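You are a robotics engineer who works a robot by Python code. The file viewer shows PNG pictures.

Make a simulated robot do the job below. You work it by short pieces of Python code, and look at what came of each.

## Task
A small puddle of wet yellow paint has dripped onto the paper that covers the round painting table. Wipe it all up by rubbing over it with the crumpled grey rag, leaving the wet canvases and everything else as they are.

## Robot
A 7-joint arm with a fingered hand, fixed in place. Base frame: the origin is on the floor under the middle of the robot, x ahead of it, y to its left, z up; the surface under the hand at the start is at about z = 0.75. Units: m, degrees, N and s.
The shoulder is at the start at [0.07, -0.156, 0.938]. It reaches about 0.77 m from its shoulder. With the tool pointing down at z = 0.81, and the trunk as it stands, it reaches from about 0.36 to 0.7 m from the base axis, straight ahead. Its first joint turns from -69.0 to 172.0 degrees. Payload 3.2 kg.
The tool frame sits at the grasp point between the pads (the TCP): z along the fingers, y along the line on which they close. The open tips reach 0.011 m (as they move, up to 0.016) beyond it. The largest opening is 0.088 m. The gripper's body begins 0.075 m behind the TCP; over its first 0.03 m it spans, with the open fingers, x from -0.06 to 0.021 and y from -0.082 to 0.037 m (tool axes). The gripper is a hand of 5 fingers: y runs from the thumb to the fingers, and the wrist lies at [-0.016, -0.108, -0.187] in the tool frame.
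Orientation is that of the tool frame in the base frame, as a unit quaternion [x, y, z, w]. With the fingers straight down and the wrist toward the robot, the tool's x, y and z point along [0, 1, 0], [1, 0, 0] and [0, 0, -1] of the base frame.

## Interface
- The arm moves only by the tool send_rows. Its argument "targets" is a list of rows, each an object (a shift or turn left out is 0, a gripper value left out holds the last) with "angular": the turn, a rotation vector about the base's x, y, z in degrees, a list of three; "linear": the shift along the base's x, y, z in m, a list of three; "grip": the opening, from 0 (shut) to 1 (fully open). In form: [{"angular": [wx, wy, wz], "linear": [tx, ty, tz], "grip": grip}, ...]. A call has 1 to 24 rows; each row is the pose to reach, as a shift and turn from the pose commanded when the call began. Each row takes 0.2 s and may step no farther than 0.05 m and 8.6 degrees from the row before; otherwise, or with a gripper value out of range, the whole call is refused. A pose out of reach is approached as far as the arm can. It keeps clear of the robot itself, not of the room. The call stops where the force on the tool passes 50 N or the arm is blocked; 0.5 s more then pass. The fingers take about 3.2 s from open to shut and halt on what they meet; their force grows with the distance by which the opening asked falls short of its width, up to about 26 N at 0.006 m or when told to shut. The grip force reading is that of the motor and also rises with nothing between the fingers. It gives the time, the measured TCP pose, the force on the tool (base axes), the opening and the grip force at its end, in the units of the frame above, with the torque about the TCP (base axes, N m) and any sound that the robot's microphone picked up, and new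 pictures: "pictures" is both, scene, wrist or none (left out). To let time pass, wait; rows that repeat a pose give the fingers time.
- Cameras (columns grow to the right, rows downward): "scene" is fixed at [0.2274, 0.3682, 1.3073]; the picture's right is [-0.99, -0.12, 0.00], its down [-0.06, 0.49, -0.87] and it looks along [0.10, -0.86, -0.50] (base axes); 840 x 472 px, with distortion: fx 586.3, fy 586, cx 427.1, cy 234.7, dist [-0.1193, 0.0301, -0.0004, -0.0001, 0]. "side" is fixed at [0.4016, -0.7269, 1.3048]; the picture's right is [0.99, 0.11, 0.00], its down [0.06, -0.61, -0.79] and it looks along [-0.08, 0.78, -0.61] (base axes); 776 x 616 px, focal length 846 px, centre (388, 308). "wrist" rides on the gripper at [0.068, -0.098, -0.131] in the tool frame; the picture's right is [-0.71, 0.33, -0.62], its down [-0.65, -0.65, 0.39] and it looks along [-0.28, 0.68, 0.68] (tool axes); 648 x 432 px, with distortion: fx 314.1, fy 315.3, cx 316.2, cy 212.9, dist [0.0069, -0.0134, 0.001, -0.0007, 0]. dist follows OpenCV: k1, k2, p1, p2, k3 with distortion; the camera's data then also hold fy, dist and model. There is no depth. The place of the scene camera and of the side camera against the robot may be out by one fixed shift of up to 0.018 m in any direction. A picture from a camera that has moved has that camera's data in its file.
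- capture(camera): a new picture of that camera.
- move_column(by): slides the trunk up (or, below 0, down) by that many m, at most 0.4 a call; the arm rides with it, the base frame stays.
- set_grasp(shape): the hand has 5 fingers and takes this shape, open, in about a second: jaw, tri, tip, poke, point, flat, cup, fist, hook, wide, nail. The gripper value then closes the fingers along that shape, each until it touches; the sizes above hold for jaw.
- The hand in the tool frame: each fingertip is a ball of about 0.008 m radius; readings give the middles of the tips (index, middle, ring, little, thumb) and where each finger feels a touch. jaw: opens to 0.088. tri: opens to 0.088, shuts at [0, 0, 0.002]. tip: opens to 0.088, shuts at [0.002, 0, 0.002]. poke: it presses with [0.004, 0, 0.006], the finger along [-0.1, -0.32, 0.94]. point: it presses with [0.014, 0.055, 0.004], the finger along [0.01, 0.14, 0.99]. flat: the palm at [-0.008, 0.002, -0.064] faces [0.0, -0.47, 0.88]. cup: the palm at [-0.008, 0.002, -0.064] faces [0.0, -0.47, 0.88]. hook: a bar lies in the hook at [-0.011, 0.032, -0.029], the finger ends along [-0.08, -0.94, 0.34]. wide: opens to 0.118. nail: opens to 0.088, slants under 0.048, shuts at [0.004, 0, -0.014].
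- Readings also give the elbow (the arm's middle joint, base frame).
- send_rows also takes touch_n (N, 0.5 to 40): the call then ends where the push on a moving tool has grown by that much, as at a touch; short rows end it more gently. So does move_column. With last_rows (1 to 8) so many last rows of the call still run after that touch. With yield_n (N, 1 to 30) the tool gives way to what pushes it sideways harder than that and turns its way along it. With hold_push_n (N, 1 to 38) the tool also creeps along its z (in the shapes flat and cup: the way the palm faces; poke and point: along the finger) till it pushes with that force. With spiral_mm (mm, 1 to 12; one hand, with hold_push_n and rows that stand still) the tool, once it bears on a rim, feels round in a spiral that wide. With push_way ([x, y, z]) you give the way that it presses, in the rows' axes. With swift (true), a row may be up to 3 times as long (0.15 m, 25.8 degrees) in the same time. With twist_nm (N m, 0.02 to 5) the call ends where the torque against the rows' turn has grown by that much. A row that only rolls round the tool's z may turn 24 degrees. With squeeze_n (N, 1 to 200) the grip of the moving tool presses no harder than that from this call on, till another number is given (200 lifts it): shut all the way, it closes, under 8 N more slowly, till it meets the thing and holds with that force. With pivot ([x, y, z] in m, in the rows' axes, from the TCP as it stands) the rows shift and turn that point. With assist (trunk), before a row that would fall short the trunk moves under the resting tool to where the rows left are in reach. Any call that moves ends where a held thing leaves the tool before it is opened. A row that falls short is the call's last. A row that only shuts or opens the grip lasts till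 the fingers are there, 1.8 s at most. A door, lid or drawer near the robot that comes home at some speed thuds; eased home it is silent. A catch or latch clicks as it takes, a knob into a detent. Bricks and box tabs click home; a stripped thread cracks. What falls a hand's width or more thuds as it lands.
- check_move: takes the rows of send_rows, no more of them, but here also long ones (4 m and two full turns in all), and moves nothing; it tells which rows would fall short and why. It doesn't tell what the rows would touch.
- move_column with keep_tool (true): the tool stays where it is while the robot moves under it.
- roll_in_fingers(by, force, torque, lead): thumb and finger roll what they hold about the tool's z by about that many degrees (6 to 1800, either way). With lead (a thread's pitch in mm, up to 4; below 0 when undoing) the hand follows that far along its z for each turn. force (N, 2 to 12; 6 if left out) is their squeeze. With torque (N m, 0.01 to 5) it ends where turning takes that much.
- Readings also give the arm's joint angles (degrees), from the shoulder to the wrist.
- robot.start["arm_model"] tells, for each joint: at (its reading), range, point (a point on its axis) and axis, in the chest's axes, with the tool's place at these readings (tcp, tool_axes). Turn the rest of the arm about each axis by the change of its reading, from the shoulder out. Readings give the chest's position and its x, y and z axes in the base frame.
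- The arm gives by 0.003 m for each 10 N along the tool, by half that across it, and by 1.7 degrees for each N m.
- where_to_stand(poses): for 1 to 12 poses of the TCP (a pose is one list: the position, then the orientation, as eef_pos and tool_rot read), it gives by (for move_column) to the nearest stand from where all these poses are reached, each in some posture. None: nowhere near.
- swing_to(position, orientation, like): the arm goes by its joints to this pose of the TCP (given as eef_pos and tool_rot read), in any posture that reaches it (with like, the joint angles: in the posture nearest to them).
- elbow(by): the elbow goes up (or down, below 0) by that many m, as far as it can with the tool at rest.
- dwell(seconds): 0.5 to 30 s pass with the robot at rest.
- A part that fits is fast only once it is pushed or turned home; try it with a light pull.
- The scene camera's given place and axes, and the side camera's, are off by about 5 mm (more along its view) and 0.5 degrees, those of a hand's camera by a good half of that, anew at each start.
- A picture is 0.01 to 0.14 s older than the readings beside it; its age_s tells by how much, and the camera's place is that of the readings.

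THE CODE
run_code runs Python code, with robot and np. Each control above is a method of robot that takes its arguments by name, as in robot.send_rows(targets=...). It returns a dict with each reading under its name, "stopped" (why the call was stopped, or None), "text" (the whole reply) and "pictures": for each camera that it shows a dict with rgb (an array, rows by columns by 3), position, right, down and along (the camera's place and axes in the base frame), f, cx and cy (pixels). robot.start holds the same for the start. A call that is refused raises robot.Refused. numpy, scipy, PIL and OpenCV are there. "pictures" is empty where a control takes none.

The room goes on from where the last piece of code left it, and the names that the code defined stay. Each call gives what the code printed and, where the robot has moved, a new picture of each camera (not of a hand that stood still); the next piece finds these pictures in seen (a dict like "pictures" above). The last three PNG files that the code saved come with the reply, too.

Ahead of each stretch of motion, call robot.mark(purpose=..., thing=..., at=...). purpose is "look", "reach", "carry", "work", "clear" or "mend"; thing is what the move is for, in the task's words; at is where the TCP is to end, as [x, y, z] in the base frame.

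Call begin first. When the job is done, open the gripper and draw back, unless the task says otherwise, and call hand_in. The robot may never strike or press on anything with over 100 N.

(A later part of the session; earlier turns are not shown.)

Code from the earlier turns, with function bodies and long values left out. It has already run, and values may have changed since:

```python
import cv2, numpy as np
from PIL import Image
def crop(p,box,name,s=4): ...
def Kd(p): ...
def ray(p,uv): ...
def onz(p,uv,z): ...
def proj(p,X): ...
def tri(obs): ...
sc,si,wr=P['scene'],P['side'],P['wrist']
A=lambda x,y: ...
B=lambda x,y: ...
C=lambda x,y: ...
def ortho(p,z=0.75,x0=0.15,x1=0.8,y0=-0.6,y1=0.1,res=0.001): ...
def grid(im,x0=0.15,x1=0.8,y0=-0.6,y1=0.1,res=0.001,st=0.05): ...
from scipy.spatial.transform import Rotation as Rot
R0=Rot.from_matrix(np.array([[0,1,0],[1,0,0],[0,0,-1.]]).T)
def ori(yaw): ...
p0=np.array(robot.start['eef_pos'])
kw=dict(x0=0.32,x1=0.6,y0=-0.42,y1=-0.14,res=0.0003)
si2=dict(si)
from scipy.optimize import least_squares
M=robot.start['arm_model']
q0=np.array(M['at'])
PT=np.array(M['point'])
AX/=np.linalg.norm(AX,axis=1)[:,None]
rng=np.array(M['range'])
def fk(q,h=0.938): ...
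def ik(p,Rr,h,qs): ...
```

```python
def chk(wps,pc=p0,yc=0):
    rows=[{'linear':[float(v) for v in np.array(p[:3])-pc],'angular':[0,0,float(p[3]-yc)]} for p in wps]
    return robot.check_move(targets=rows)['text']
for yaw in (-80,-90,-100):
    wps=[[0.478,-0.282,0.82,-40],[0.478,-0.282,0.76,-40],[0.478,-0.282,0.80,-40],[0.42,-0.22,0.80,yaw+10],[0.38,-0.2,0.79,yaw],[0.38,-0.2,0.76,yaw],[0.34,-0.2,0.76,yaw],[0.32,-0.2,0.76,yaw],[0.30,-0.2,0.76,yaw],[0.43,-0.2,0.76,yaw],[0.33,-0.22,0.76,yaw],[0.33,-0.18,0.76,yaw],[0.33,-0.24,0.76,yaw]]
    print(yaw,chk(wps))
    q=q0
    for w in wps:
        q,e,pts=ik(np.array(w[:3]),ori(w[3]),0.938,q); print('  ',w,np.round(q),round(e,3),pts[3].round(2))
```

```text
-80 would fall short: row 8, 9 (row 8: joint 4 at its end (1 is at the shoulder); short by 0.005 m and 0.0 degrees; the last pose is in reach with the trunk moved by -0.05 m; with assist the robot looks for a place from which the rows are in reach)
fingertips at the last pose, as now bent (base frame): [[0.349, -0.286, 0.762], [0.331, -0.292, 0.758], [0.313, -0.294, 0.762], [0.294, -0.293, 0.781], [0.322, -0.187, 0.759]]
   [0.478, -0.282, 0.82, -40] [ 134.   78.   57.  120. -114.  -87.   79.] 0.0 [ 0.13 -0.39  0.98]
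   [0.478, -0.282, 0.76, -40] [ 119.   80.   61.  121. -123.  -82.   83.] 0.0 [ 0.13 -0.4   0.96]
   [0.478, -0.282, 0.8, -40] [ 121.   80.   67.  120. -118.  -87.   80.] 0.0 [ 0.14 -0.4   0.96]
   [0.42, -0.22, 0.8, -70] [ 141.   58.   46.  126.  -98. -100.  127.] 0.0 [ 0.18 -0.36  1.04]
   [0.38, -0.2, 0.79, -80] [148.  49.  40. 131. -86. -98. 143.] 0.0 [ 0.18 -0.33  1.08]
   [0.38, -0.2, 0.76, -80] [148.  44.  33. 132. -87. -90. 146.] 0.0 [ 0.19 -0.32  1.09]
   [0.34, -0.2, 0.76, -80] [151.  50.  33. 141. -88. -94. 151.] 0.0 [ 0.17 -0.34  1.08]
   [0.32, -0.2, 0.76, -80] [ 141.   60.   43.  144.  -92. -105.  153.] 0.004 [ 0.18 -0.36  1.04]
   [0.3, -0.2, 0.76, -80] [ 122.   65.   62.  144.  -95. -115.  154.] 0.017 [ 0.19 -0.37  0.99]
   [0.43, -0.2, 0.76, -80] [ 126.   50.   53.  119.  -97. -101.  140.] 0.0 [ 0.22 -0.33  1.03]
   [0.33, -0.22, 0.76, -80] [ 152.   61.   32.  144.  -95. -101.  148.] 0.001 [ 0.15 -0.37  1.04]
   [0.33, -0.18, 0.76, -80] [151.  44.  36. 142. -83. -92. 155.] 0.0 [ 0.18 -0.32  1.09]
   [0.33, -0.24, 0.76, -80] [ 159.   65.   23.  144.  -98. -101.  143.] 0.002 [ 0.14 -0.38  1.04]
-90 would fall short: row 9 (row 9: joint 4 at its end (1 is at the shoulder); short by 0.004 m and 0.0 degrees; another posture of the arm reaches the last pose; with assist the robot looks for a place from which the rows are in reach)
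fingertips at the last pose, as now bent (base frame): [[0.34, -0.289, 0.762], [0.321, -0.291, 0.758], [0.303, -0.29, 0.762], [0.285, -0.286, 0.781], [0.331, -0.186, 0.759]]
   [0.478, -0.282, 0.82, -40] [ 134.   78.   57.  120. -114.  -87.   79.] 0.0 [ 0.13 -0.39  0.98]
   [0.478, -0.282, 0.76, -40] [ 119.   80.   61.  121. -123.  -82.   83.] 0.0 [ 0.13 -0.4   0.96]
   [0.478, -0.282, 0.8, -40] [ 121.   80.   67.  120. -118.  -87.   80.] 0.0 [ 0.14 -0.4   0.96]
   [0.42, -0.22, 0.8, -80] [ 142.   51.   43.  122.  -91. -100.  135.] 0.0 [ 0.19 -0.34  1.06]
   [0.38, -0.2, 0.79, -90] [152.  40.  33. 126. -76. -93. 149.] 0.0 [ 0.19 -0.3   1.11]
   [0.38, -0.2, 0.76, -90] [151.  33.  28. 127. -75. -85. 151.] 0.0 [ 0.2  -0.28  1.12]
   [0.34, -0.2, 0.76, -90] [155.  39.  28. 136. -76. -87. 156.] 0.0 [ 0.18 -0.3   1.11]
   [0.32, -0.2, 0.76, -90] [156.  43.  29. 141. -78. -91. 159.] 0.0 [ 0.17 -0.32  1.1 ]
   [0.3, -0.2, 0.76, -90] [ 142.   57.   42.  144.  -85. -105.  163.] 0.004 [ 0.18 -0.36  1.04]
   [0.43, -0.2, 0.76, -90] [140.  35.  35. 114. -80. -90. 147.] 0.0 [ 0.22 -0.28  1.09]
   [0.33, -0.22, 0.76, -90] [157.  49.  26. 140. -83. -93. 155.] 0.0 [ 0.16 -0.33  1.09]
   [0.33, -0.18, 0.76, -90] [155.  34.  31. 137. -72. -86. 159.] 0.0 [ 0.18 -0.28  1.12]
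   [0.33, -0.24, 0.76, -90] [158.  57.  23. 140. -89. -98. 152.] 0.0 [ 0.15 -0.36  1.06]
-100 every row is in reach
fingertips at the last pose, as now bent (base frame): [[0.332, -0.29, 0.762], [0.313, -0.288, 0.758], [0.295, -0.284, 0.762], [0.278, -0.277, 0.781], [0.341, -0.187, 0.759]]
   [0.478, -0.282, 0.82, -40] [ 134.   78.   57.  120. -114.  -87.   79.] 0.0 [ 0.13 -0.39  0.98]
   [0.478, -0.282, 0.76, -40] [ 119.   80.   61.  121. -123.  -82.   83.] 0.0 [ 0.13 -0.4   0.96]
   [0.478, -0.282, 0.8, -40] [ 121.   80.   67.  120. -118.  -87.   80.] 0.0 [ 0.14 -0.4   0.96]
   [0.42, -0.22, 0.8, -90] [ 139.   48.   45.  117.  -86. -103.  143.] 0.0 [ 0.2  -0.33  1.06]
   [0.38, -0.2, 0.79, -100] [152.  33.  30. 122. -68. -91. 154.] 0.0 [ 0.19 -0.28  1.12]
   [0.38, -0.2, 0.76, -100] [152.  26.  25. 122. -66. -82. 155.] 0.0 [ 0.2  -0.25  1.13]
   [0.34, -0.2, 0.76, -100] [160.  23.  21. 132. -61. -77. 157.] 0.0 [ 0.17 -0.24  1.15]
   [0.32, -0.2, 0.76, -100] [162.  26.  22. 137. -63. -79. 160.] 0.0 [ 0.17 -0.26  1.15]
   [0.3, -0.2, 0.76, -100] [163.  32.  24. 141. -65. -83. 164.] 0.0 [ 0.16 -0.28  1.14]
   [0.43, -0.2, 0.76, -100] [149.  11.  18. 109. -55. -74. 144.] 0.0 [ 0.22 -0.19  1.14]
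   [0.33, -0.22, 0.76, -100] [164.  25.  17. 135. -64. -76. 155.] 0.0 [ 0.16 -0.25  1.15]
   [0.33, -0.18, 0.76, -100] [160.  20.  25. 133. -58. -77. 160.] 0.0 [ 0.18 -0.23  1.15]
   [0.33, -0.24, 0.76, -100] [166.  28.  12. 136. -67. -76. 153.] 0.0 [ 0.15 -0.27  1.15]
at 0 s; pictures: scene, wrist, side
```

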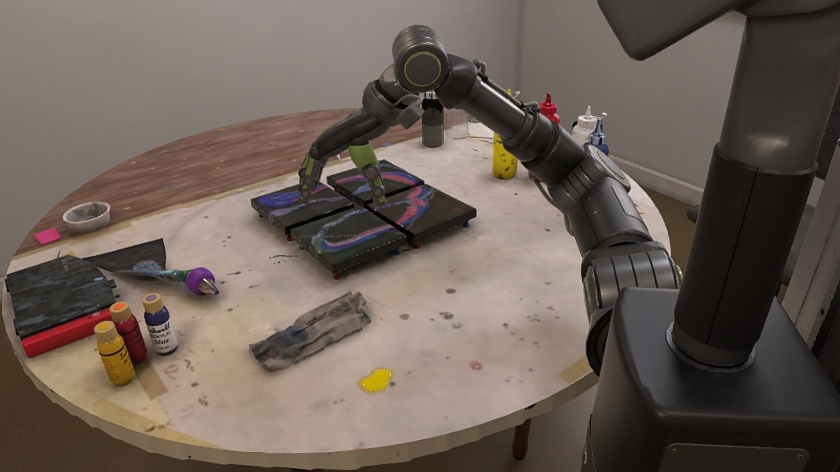

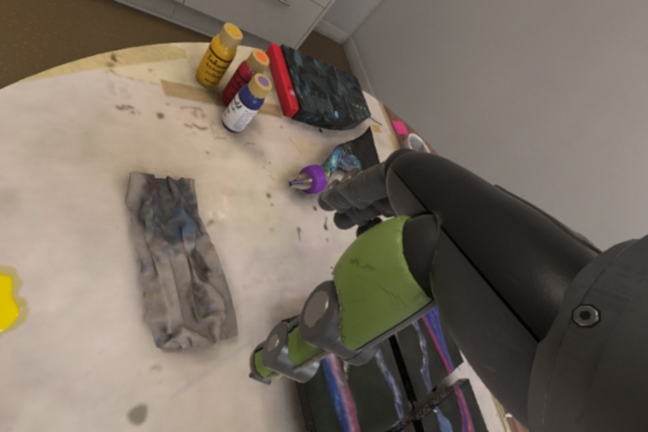

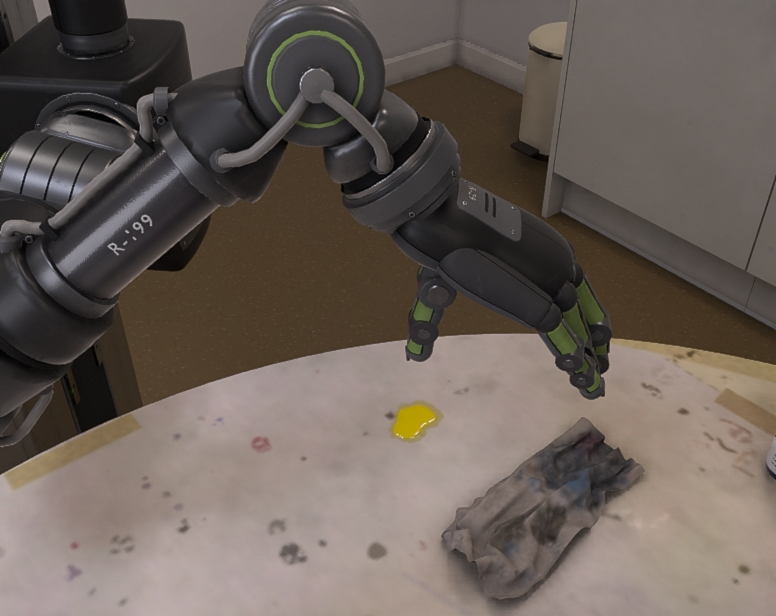

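```python
last=robot.start
def yaw_of(r):
    m=Rot.from_quat(r['tool_rot']).as_matrix(); return np.degrees(np.arctan2(m[1,1],m[0,1]))
def rows_to(p,yaw,n,grip=None,ease=True):
    pc=np.array(last['eef_pos']);Rc=Rot.from_quat(last['tool_rot'])
    d=np.array(p)-pc; w=np.degrees((ori(yaw)*Rc.inv()).as_rotvec()) if yaw is not None else np.zeros(3)
    rows=[]
    for i in range(1,n+1):
        s=i/n
        if ease: s=0.5-0.5*np.cos(np.pi*s)
        r={'linear':[float(v) for v in d*s],'angular':[float(v) for v in w*s]}
        if grip is not None: r['grip']=grip
        rows.append(r)
    return rows
def send(rows,**kw):
    global last
    last=robot.send_rows(targets=rows,**kw); print(last['text']); return last
robot.mark(purpose='reach',thing='crumpled grey rag',at=[0.481,-0.277,0.765])
send(rows_to([0.481,-0.277,0.825],-40,9))
```

```text
t: 3.0
eef_pos: [0.483, -0.2749, 0.8257]
tool_rot: [0.907, 0.421, 0.001, 0.0]
ft_force: [0.2, -0.3, 0.3]
ft_torque: [-0.01, -0.03, 0.0]
grip_width: 0.0877
grasp_force: 0.1
shape: jaw
fingertips: [[0.0092, 0.0499, -0.0007], [-0.0101, 0.0527, 0.0029], [-0.0284, 0.0509, -0.0008], [-0.0461, 0.0469, -0.0197], [0.0004, -0.0529, 0.0022]]
joint angles: [139.7, 74.6, 50.7, 118.5, -111.9, -85.9, 80.7]
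elbow: [0.1394, -0.39, 0.9945]
joints allow a turn about the tool's z of: [130.0, -170.0]
trunk travel left (down, up): [-0.563, 0.277]
chest position: [0.0009, -0.0019, 0.9384]
chest axes: [[1.0, 0.0, -0.0005], [0.0, 1.0, 0.0016], [0.0005, -0.0016, 1.0]]
at 3 s; pictures: scene, wrist, side
```

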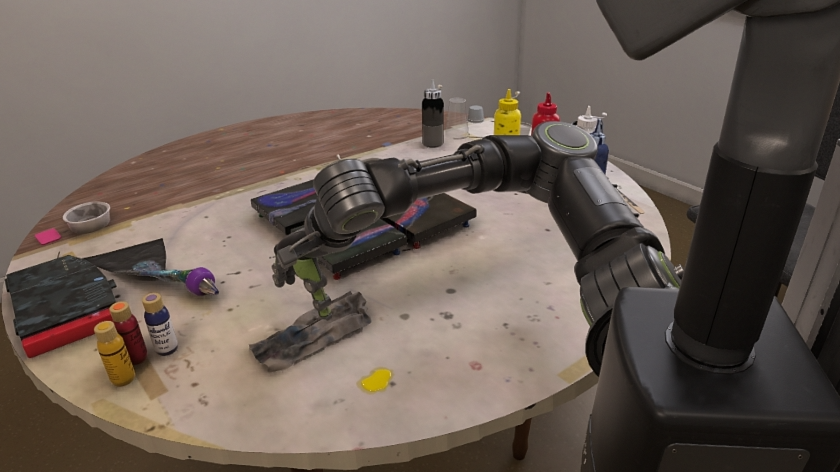

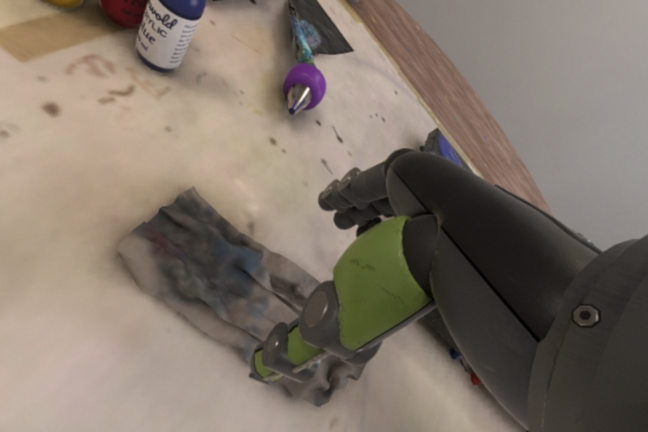

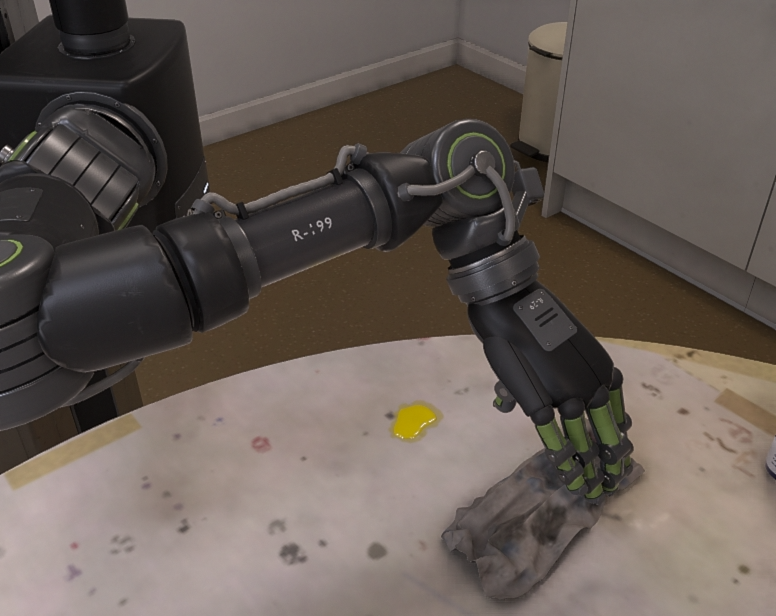

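```python
S1=dict(seen); w1=S1['wrist']
def tips(r=None):
    r=r or last
    return np.array(r['eef_pos'])+Rot.from_quat(r['tool_rot']).apply(np.array(r['fingertips']))
T=tips(); print(T)
kw=dict(x0=0.36,x1=0.6,y0=-0.40,y1=-0.16,res=0.0004)
ims=[]
for p in (w1,wr):
    im=grid(ortho(p,z=0.755,**kw),st=0.02,**kw)
    for t in T: cv2.circle(im,(int((t[0]-kw['x0'])/kw['res']),int((kw['y1']-t[1])/kw['res'])),int(0.008/kw['res']),(255,0,0),1)
    ims.append(im)
Image.fromarray(np.hstack(ims)).save('a.png')
crop(w1,(100,160,400,420),'b.png',4)
# table height from the two wrist views
def ncc(z):
    k=dict(x0=0.56,x1=0.66,y0=-0.44,y1=-0.14,res=0.001)
    a=cv2.cvtColor(ortho(w1,z=z,**k),cv2.COLOR_RGB2GRAY).astype(np.float32);b=cv2.cvtColor(ortho(wr,z=z,**k),cv2.COLOR_RGB2GRAY).astype(np.float32)
    a-=cv2.GaussianBlur(a,(0,0),8);b-=cv2.GaussianBlur(b,(0,0),8)
    return float((a*b).sum()/np.sqrt((a*a).sum()*(b*b).sum()))
print([(round(z,3),round(ncc(z),2)) for z in np.arange(0.738,0.764,0.002)])
```

```text
[[ 0.527  -0.3001  0.8265]
 [ 0.5167 -0.3166  0.8228]
 [ 0.5035 -0.3294  0.8265]
 [ 0.489  -0.3404  0.8454]
 [ 0.4429 -0.2404  0.8235]]
[(np.float64(0.738), 0.21), (np.float64(0.74), 0.27), (np.float64(0.742), 0.34), (np.float64(0.744), 0.42), (np.float64(0.746), 0.51), (np.float64(0.748), 0.59), (np.float64(0.75), 0.63), (np.float64(0.752), 0.6), (np.float64(0.754), 0.51), (np.float64(0.756), 0.4), (np.float64(0.758), 0.29), (np.float64(0.76), 0.22), (np.float64(0.762), 0.2), (np.float64(0.764), 0.17)]
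at 3 s; pictures: a.png, b.png
```

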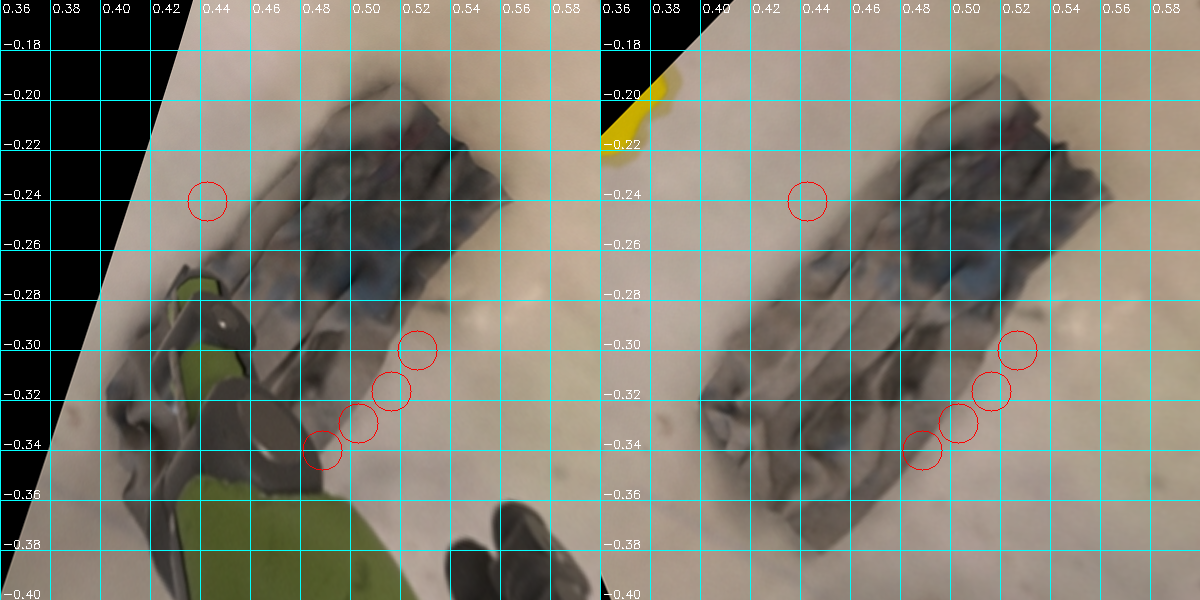

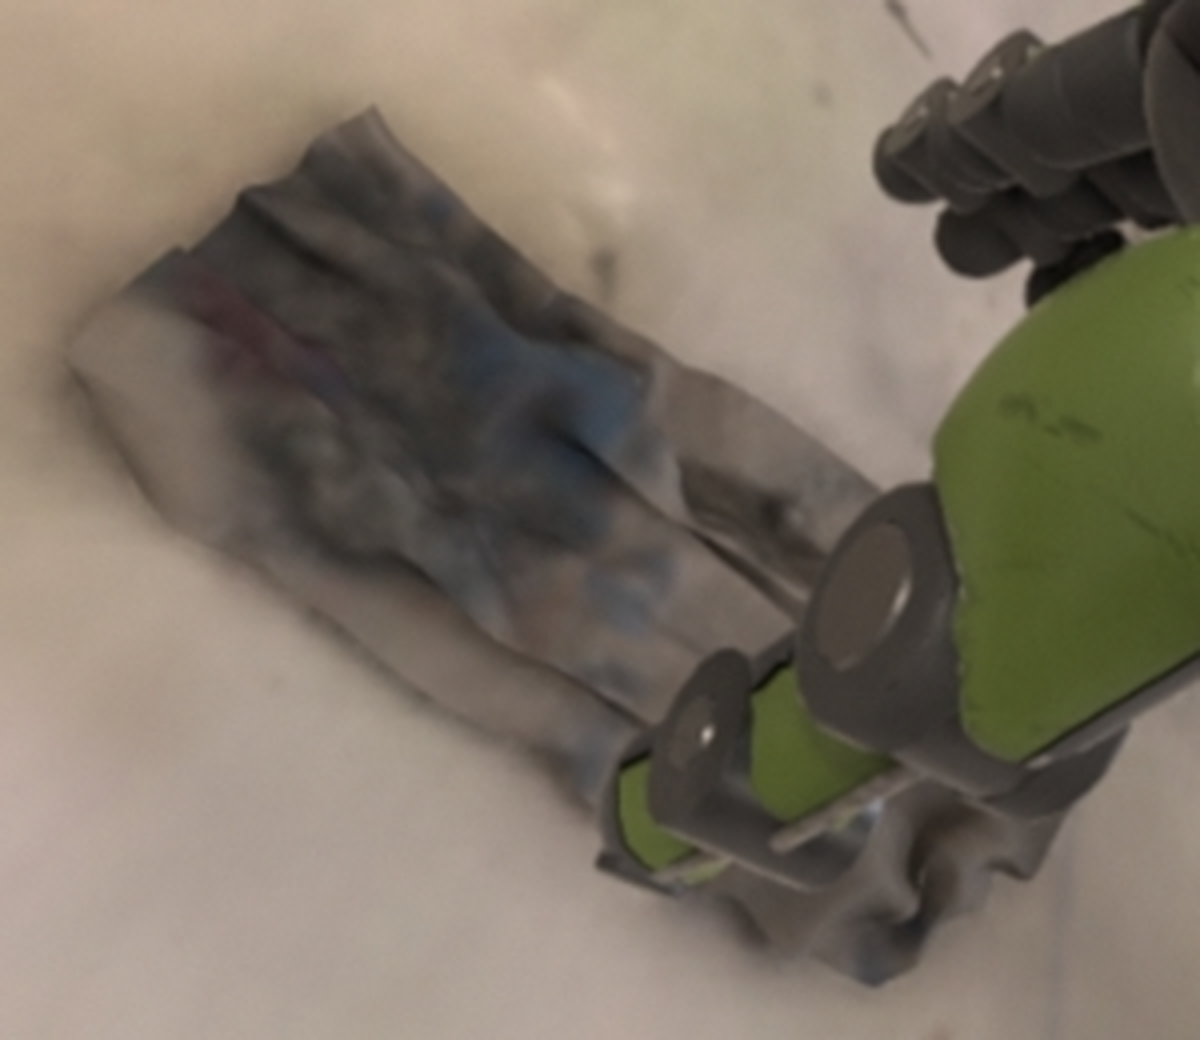

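```python
send(rows_to([0.4845,-0.2775,0.765],-40,8),touch_n=4)
print(tips())
```

```text
t: 5.9
eef_pos: [0.4836, -0.2776, 0.7661]
tool_rot: [0.906, 0.424, -0.003, -0.002]
ft_force: [0.4, -0.2, -0.9]
ft_torque: [0.01, 0.01, 0.0]
grip_width: 0.0877
grasp_force: 0.0
shape: jaw
fingertips: [[0.0092, 0.0499, -0.0007], [-0.0101, 0.0527, 0.0029], [-0.0284, 0.0509, -0.0008], [-0.0461, 0.0469, -0.0197], [0.0004, -0.0529, 0.0022]]
joint angles: [134.6, 75.7, 45.3, 119.9, -118.7, -79.2, 84.9]
elbow: [0.1396, -0.3927, 0.9813]
joints allow a turn about the tool's z of: [120.0, -210.0]
trunk travel left (down, up): [-0.563, 0.277]
chest position: [0.001, -0.0019, 0.9384]
chest axes: [[1.0, 0.0, -0.0006], [0.0, 1.0, 0.0016], [0.0006, -0.0016, 1.0]]
[[ 0.5278 -0.3025  0.7665]
 [ 0.5176 -0.3191  0.7629]
 [ 0.5045 -0.332   0.7667]
 [ 0.4902 -0.3431  0.7857]
 [ 0.4432 -0.2434  0.7642]]
at 6 s; pictures: scene, wrist, side
```

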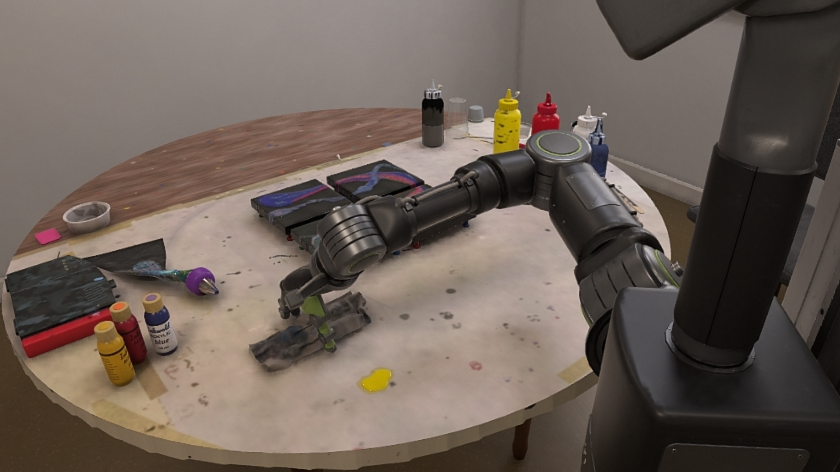

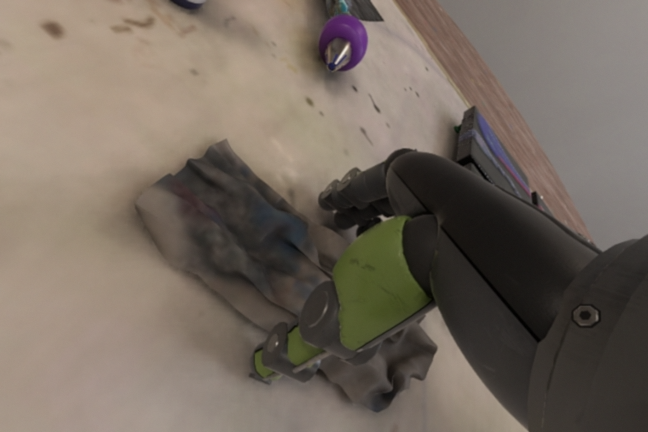

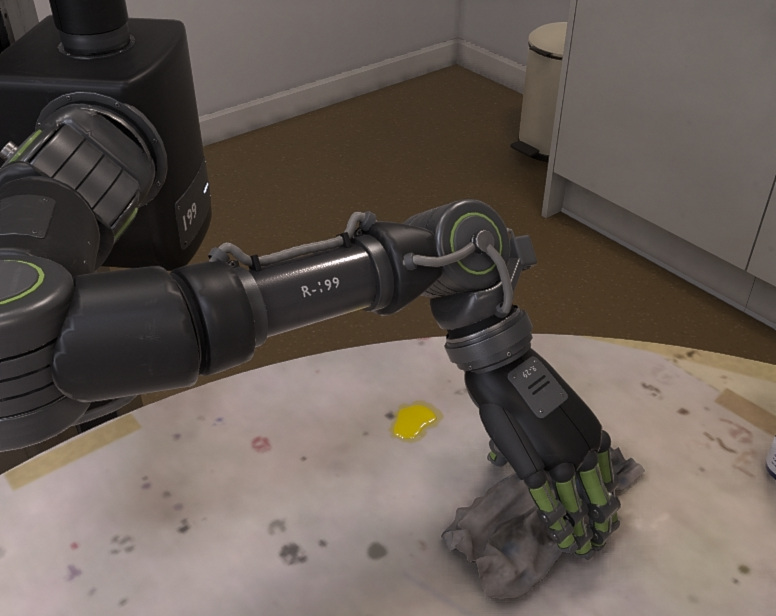

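```python
S2=dict(seen)
r=send([{'linear':[0,0,-0.0015],'grip':0.95},{'linear':[0,0,-0.0015],'grip':0.5}],squeeze_n=14,pictures='both')
print(tips())
crop(r['pictures']['wrist'],(110,120,460,430),'a.png',3)
crop(r['pictures']['scene'],(230,270,430,410),'b.png',5)
```

```text
t: 7.8
eef_pos: [0.4831, -0.2779, 0.7635]
tool_rot: [0.906, 0.424, -0.003, -0.002]
ft_force: [0.7, 0.5, 0.3]
ft_torque: [0.01, -0.01, 0.0]
grip_width: 0.0292
grasp_force: 2.9
shape: jaw
fingertips: [[0.0084, 0.022, 0.003], [-0.0099, 0.0203, 0.0039], [-0.0281, 0.0215, 0.0002], [-0.0445, 0.0226, -0.012], [0.0007, -0.0152, 0.0003]]
joint angles: [134.5, 75.6, 45.2, 119.9, -118.7, -79.1, 85.0]
elbow: [0.1432, -0.3906, 0.9822]
joints allow a turn about the tool's z of: [120.0, -210.0]
trunk travel left (down, up): [-0.563, 0.277]
chest position: [0.0009, -0.0019, 0.9384]
chest axes: [[1.0, 0.0, -0.0004], [0.0, 1.0, 0.0016], [0.0004, -0.0016, 1.0]]
[[ 0.5054 -0.2855  0.7603]
 [ 0.4923 -0.2985  0.7595]
 [ 0.4816 -0.3132  0.7633]
 [ 0.472  -0.3266  0.7755]
 [ 0.4719 -0.2676  0.7633]]
at 8 s; pictures: scene, wrist, side, a.png, b.png
```

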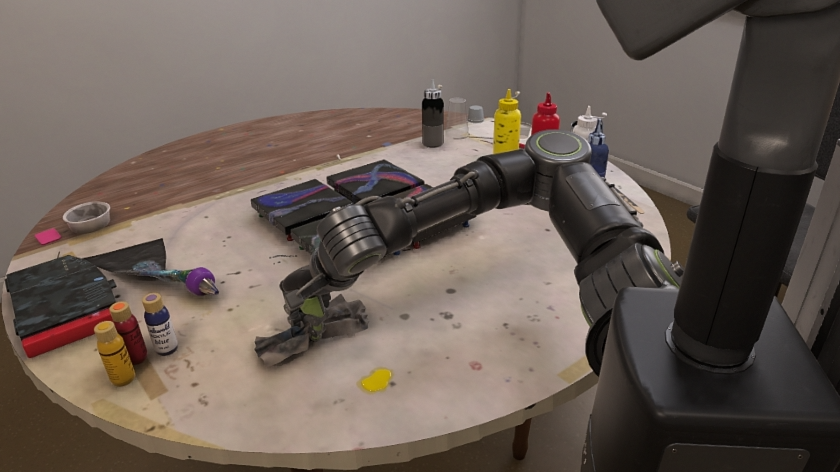

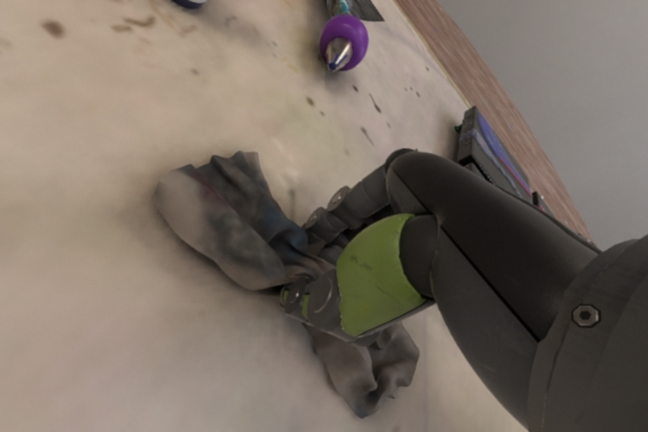

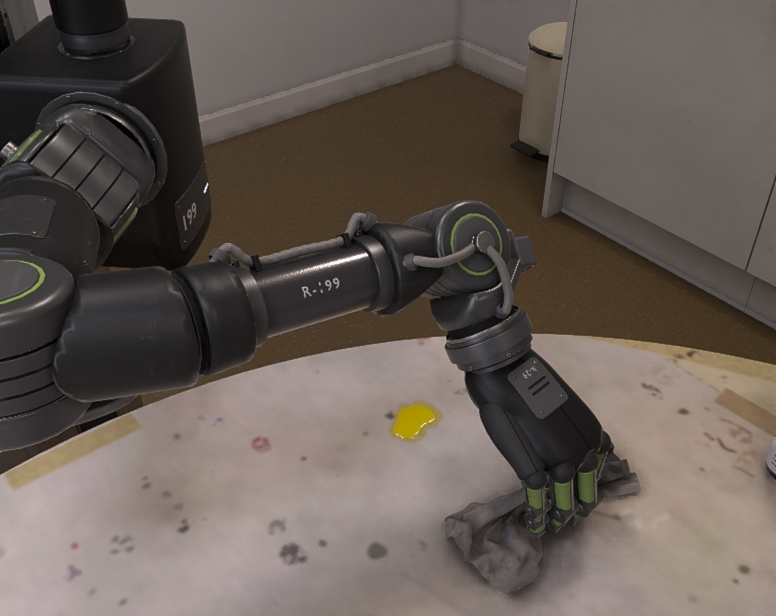

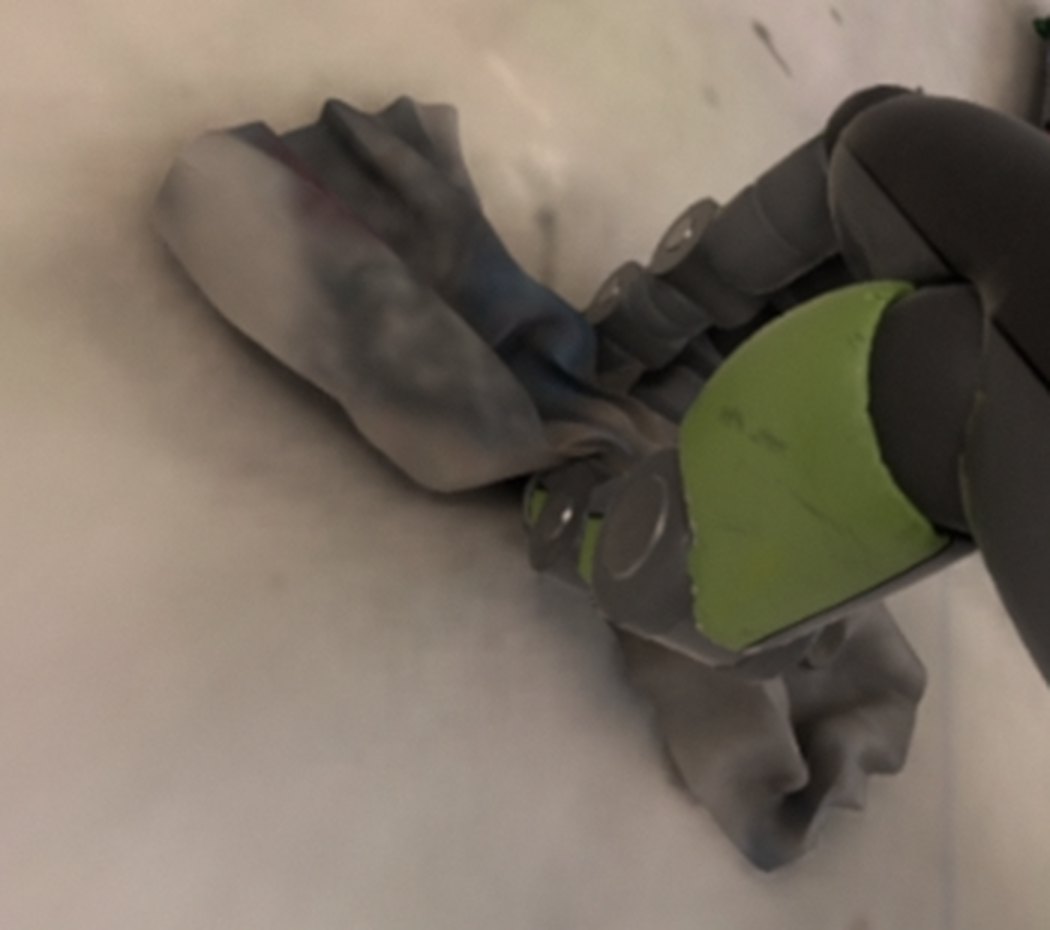

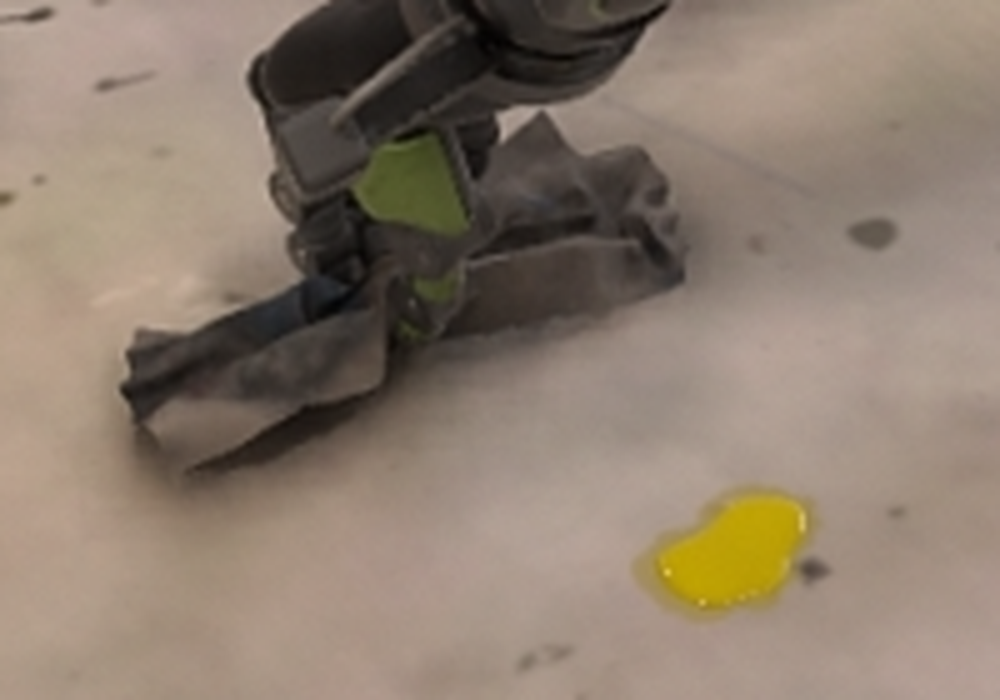

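```python
r=send([{'grip':0.0}],squeeze_n=16,pictures='both')
print(tips())
crop(r['pictures']['wrist'],(110,120,460,430),'a.png',3)
crop(r['pictures']['scene'],(230,270,430,410),'b.png',5)
```

```text
t: 9.3
eef_pos: [0.4831, -0.2779, 0.7635]
tool_rot: [0.906, 0.424, -0.003, -0.002]
ft_force: [-0.3, 0.5, 0.8]
mean force: [-0.01, -0.07, -0.1]
ft_torque: [-0.02, 0.04, 0.02]
grip_width: 0.0112
grasp_force: 15.9
shape: jaw
fingertips: [[0.0084, 0.0138, 0.0014], [-0.0101, 0.0098, 0.0033], [-0.0277, 0.0109, 0.0014], [-0.0444, 0.0135, -0.012], [0.0018, -0.0011, -0.0033]]
joint angles: [134.5, 75.6, 45.2, 119.9, -118.7, -79.1, 85.0]
elbow: [0.1432, -0.3906, 0.9822]
joints allow a turn about the tool's z of: [120.0, -210.0]
trunk travel left (down, up): [-0.563, 0.277]
chest position: [0.0009, -0.0019, 0.9384]
chest axes: [[1.0, 0.0, -0.0004], [0.0, 1.0, 0.0016], [0.0004, -0.0016, 1.0]]
[[ 0.4991 -0.2803  0.762 ]
 [ 0.4841 -0.2919  0.7602]
 [ 0.4737 -0.3062  0.7621]
 [ 0.4651 -0.3207  0.7756]
 [ 0.4834 -0.2758  0.7668]]
at 10 s; pictures: scene, wrist, side, a.png, b.png
```

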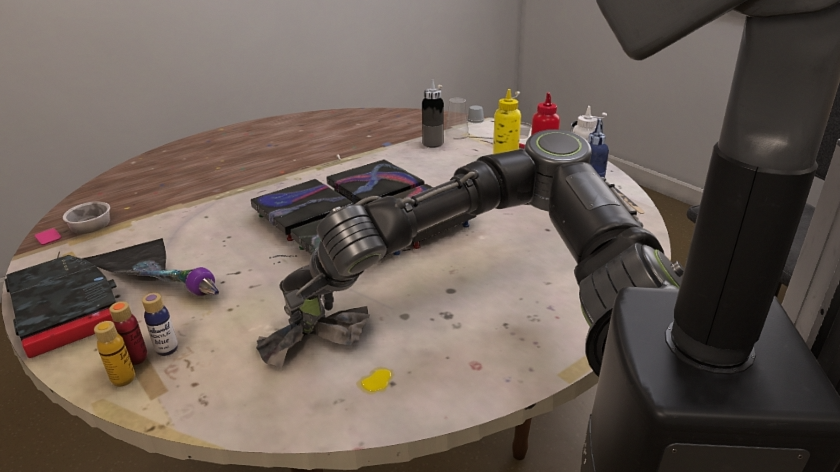

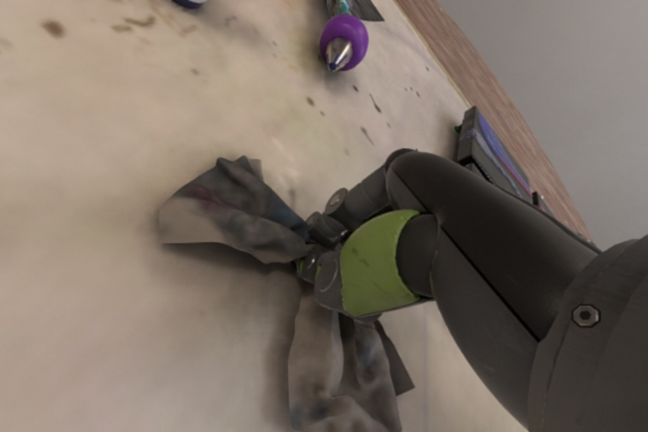

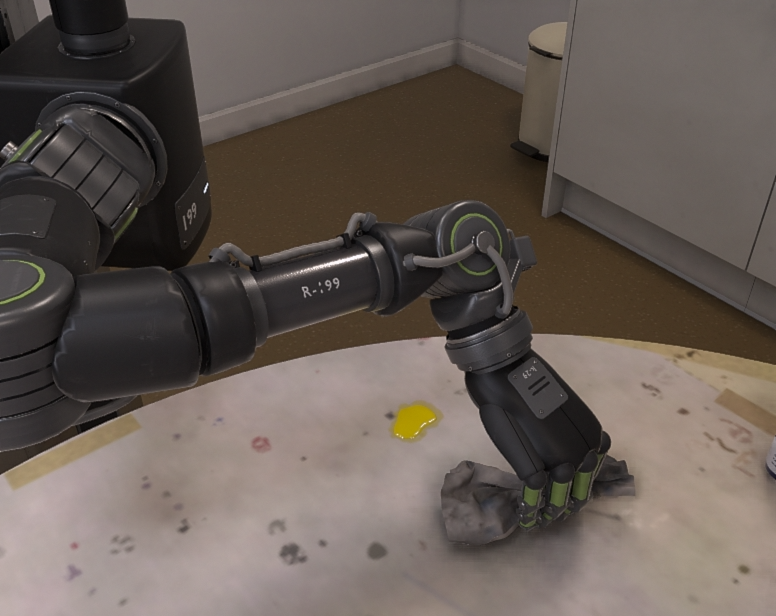

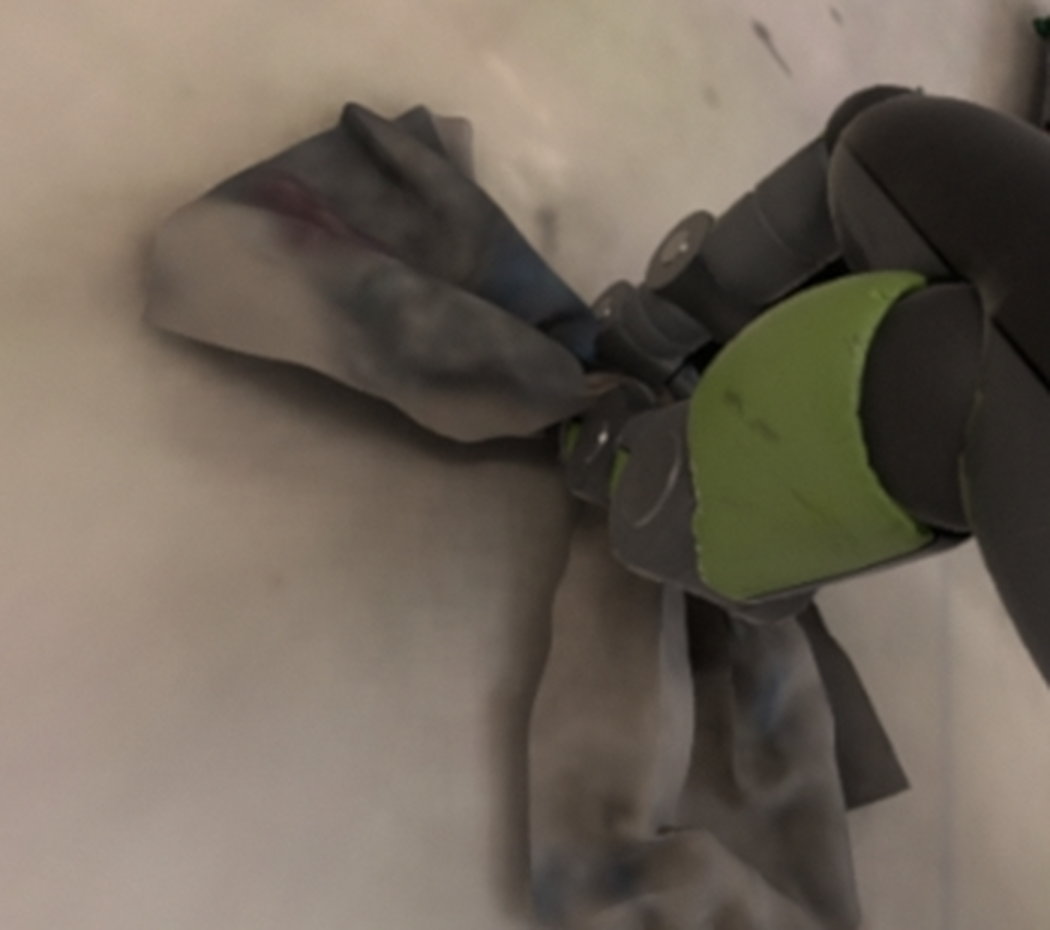

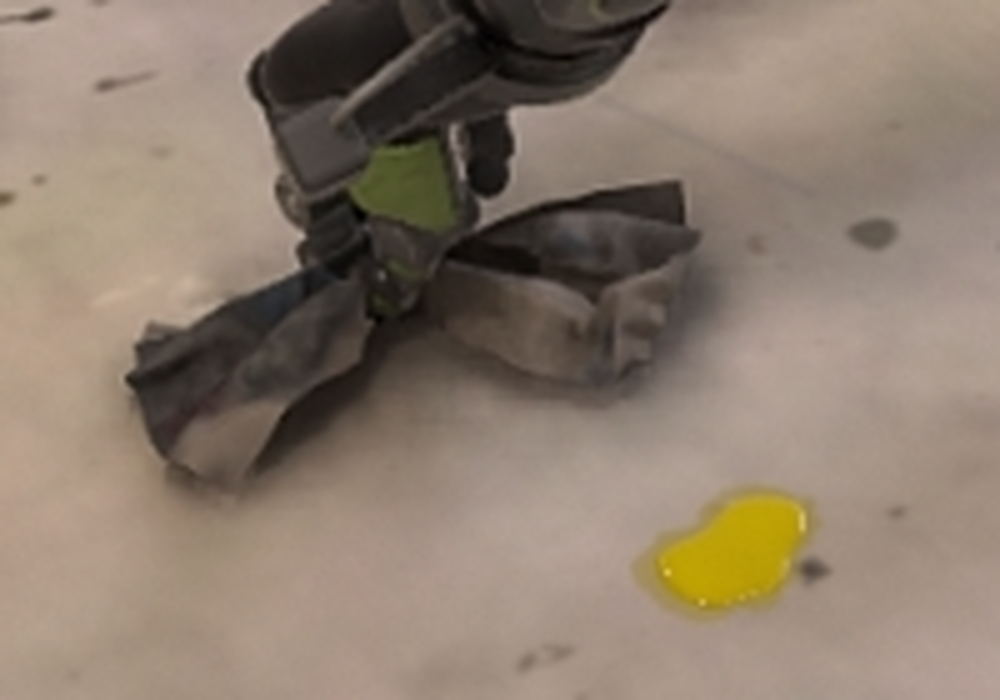

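```python
def bez(pts,yaw,n,grip=None,y0=0.0,y1=1.0):
    pc=np.array(last['eef_pos']);Rc=Rot.from_quat(last['tool_rot'])
    w=np.degrees((ori(yaw)*Rc.inv()).as_rotvec())
    ctrl=[pc]+[np.array(p,float) for p in pts];rows=[]
    for i in range(1,n+1):
        t=i/n;s=0.5-0.5*np.cos(np.pi*t)
        c=ctrl
        while len(c)>1: c=[(1-s)*a+s*b for a,b in zip(c[:-1],c[1:])]
        sy=0.5-0.5*np.cos(np.pi*np.clip((t-y0)/(y1-y0),0,1))
        r={'linear':[float(v) for v in c[0]-pc],'angular':[float(v) for v in w*sy]}
        if grip is not None:r['grip']=grip
        rows.append(r)
    return rows
rows=bez([[0.483,-0.278,0.83],[0.46,-0.22,0.83],[0.415,-0.197,0.815]],-90,14,y0=0.15)
print(robot.check_move(targets=rows)['text'])
robot.mark(purpose='carry',thing='crumpled grey rag',at=[0.415,-0.197,0.815])
r=send(rows,pictures='both')
crop(r['pictures']['wrist'],(110,120,460,430),'a.png',3)
crop(r['pictures']['scene'],(250,280,450,420),'b.png',5)
```

```text
every row is in reach
fingertips at the last pose, as now bent (base frame): [[0.425, -0.211, 0.813], [0.406, -0.206, 0.811], [0.388, -0.204, 0.814], [0.372, -0.205, 0.827], [0.417, -0.197, 0.817]]
t: 13.4
eef_pos: [0.4152, -0.1965, 0.8152]
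tool_rot: [1.0, 0.0, 0.003, 0.004]
ft_force: [0.3, 0.0, -0.6]
ft_torque: [0.02, 0.0, 0.03]
grip_width: 0.0046
grasp_force: 16.2
shape: jaw
fingertips: [[0.0084, 0.0138, 0.0014], [-0.0103, 0.0087, 0.0044], [-0.0279, 0.004, 0.0007], [-0.0434, 0.007, -0.012], [0.0012, 0.0, -0.0022]]
joint angles: [145.7, 39.5, 41.0, 116.3, -77.6, -99.5, 144.3]
elbow: [0.204, -0.3011, 1.0948]
joints allow a turn about the tool's z of: [110.0, -300.0]
trunk travel left (down, up): [-0.563, 0.277]
chest position: [0.0009, -0.0022, 0.9372]
chest axes: [[1.0, 0.0, -0.0005], [0.0, 1.0, 0.0011], [0.0005, -0.0011, 1.0]]
at 13 s; pictures: scene, wrist, side, a.png, b.png
```

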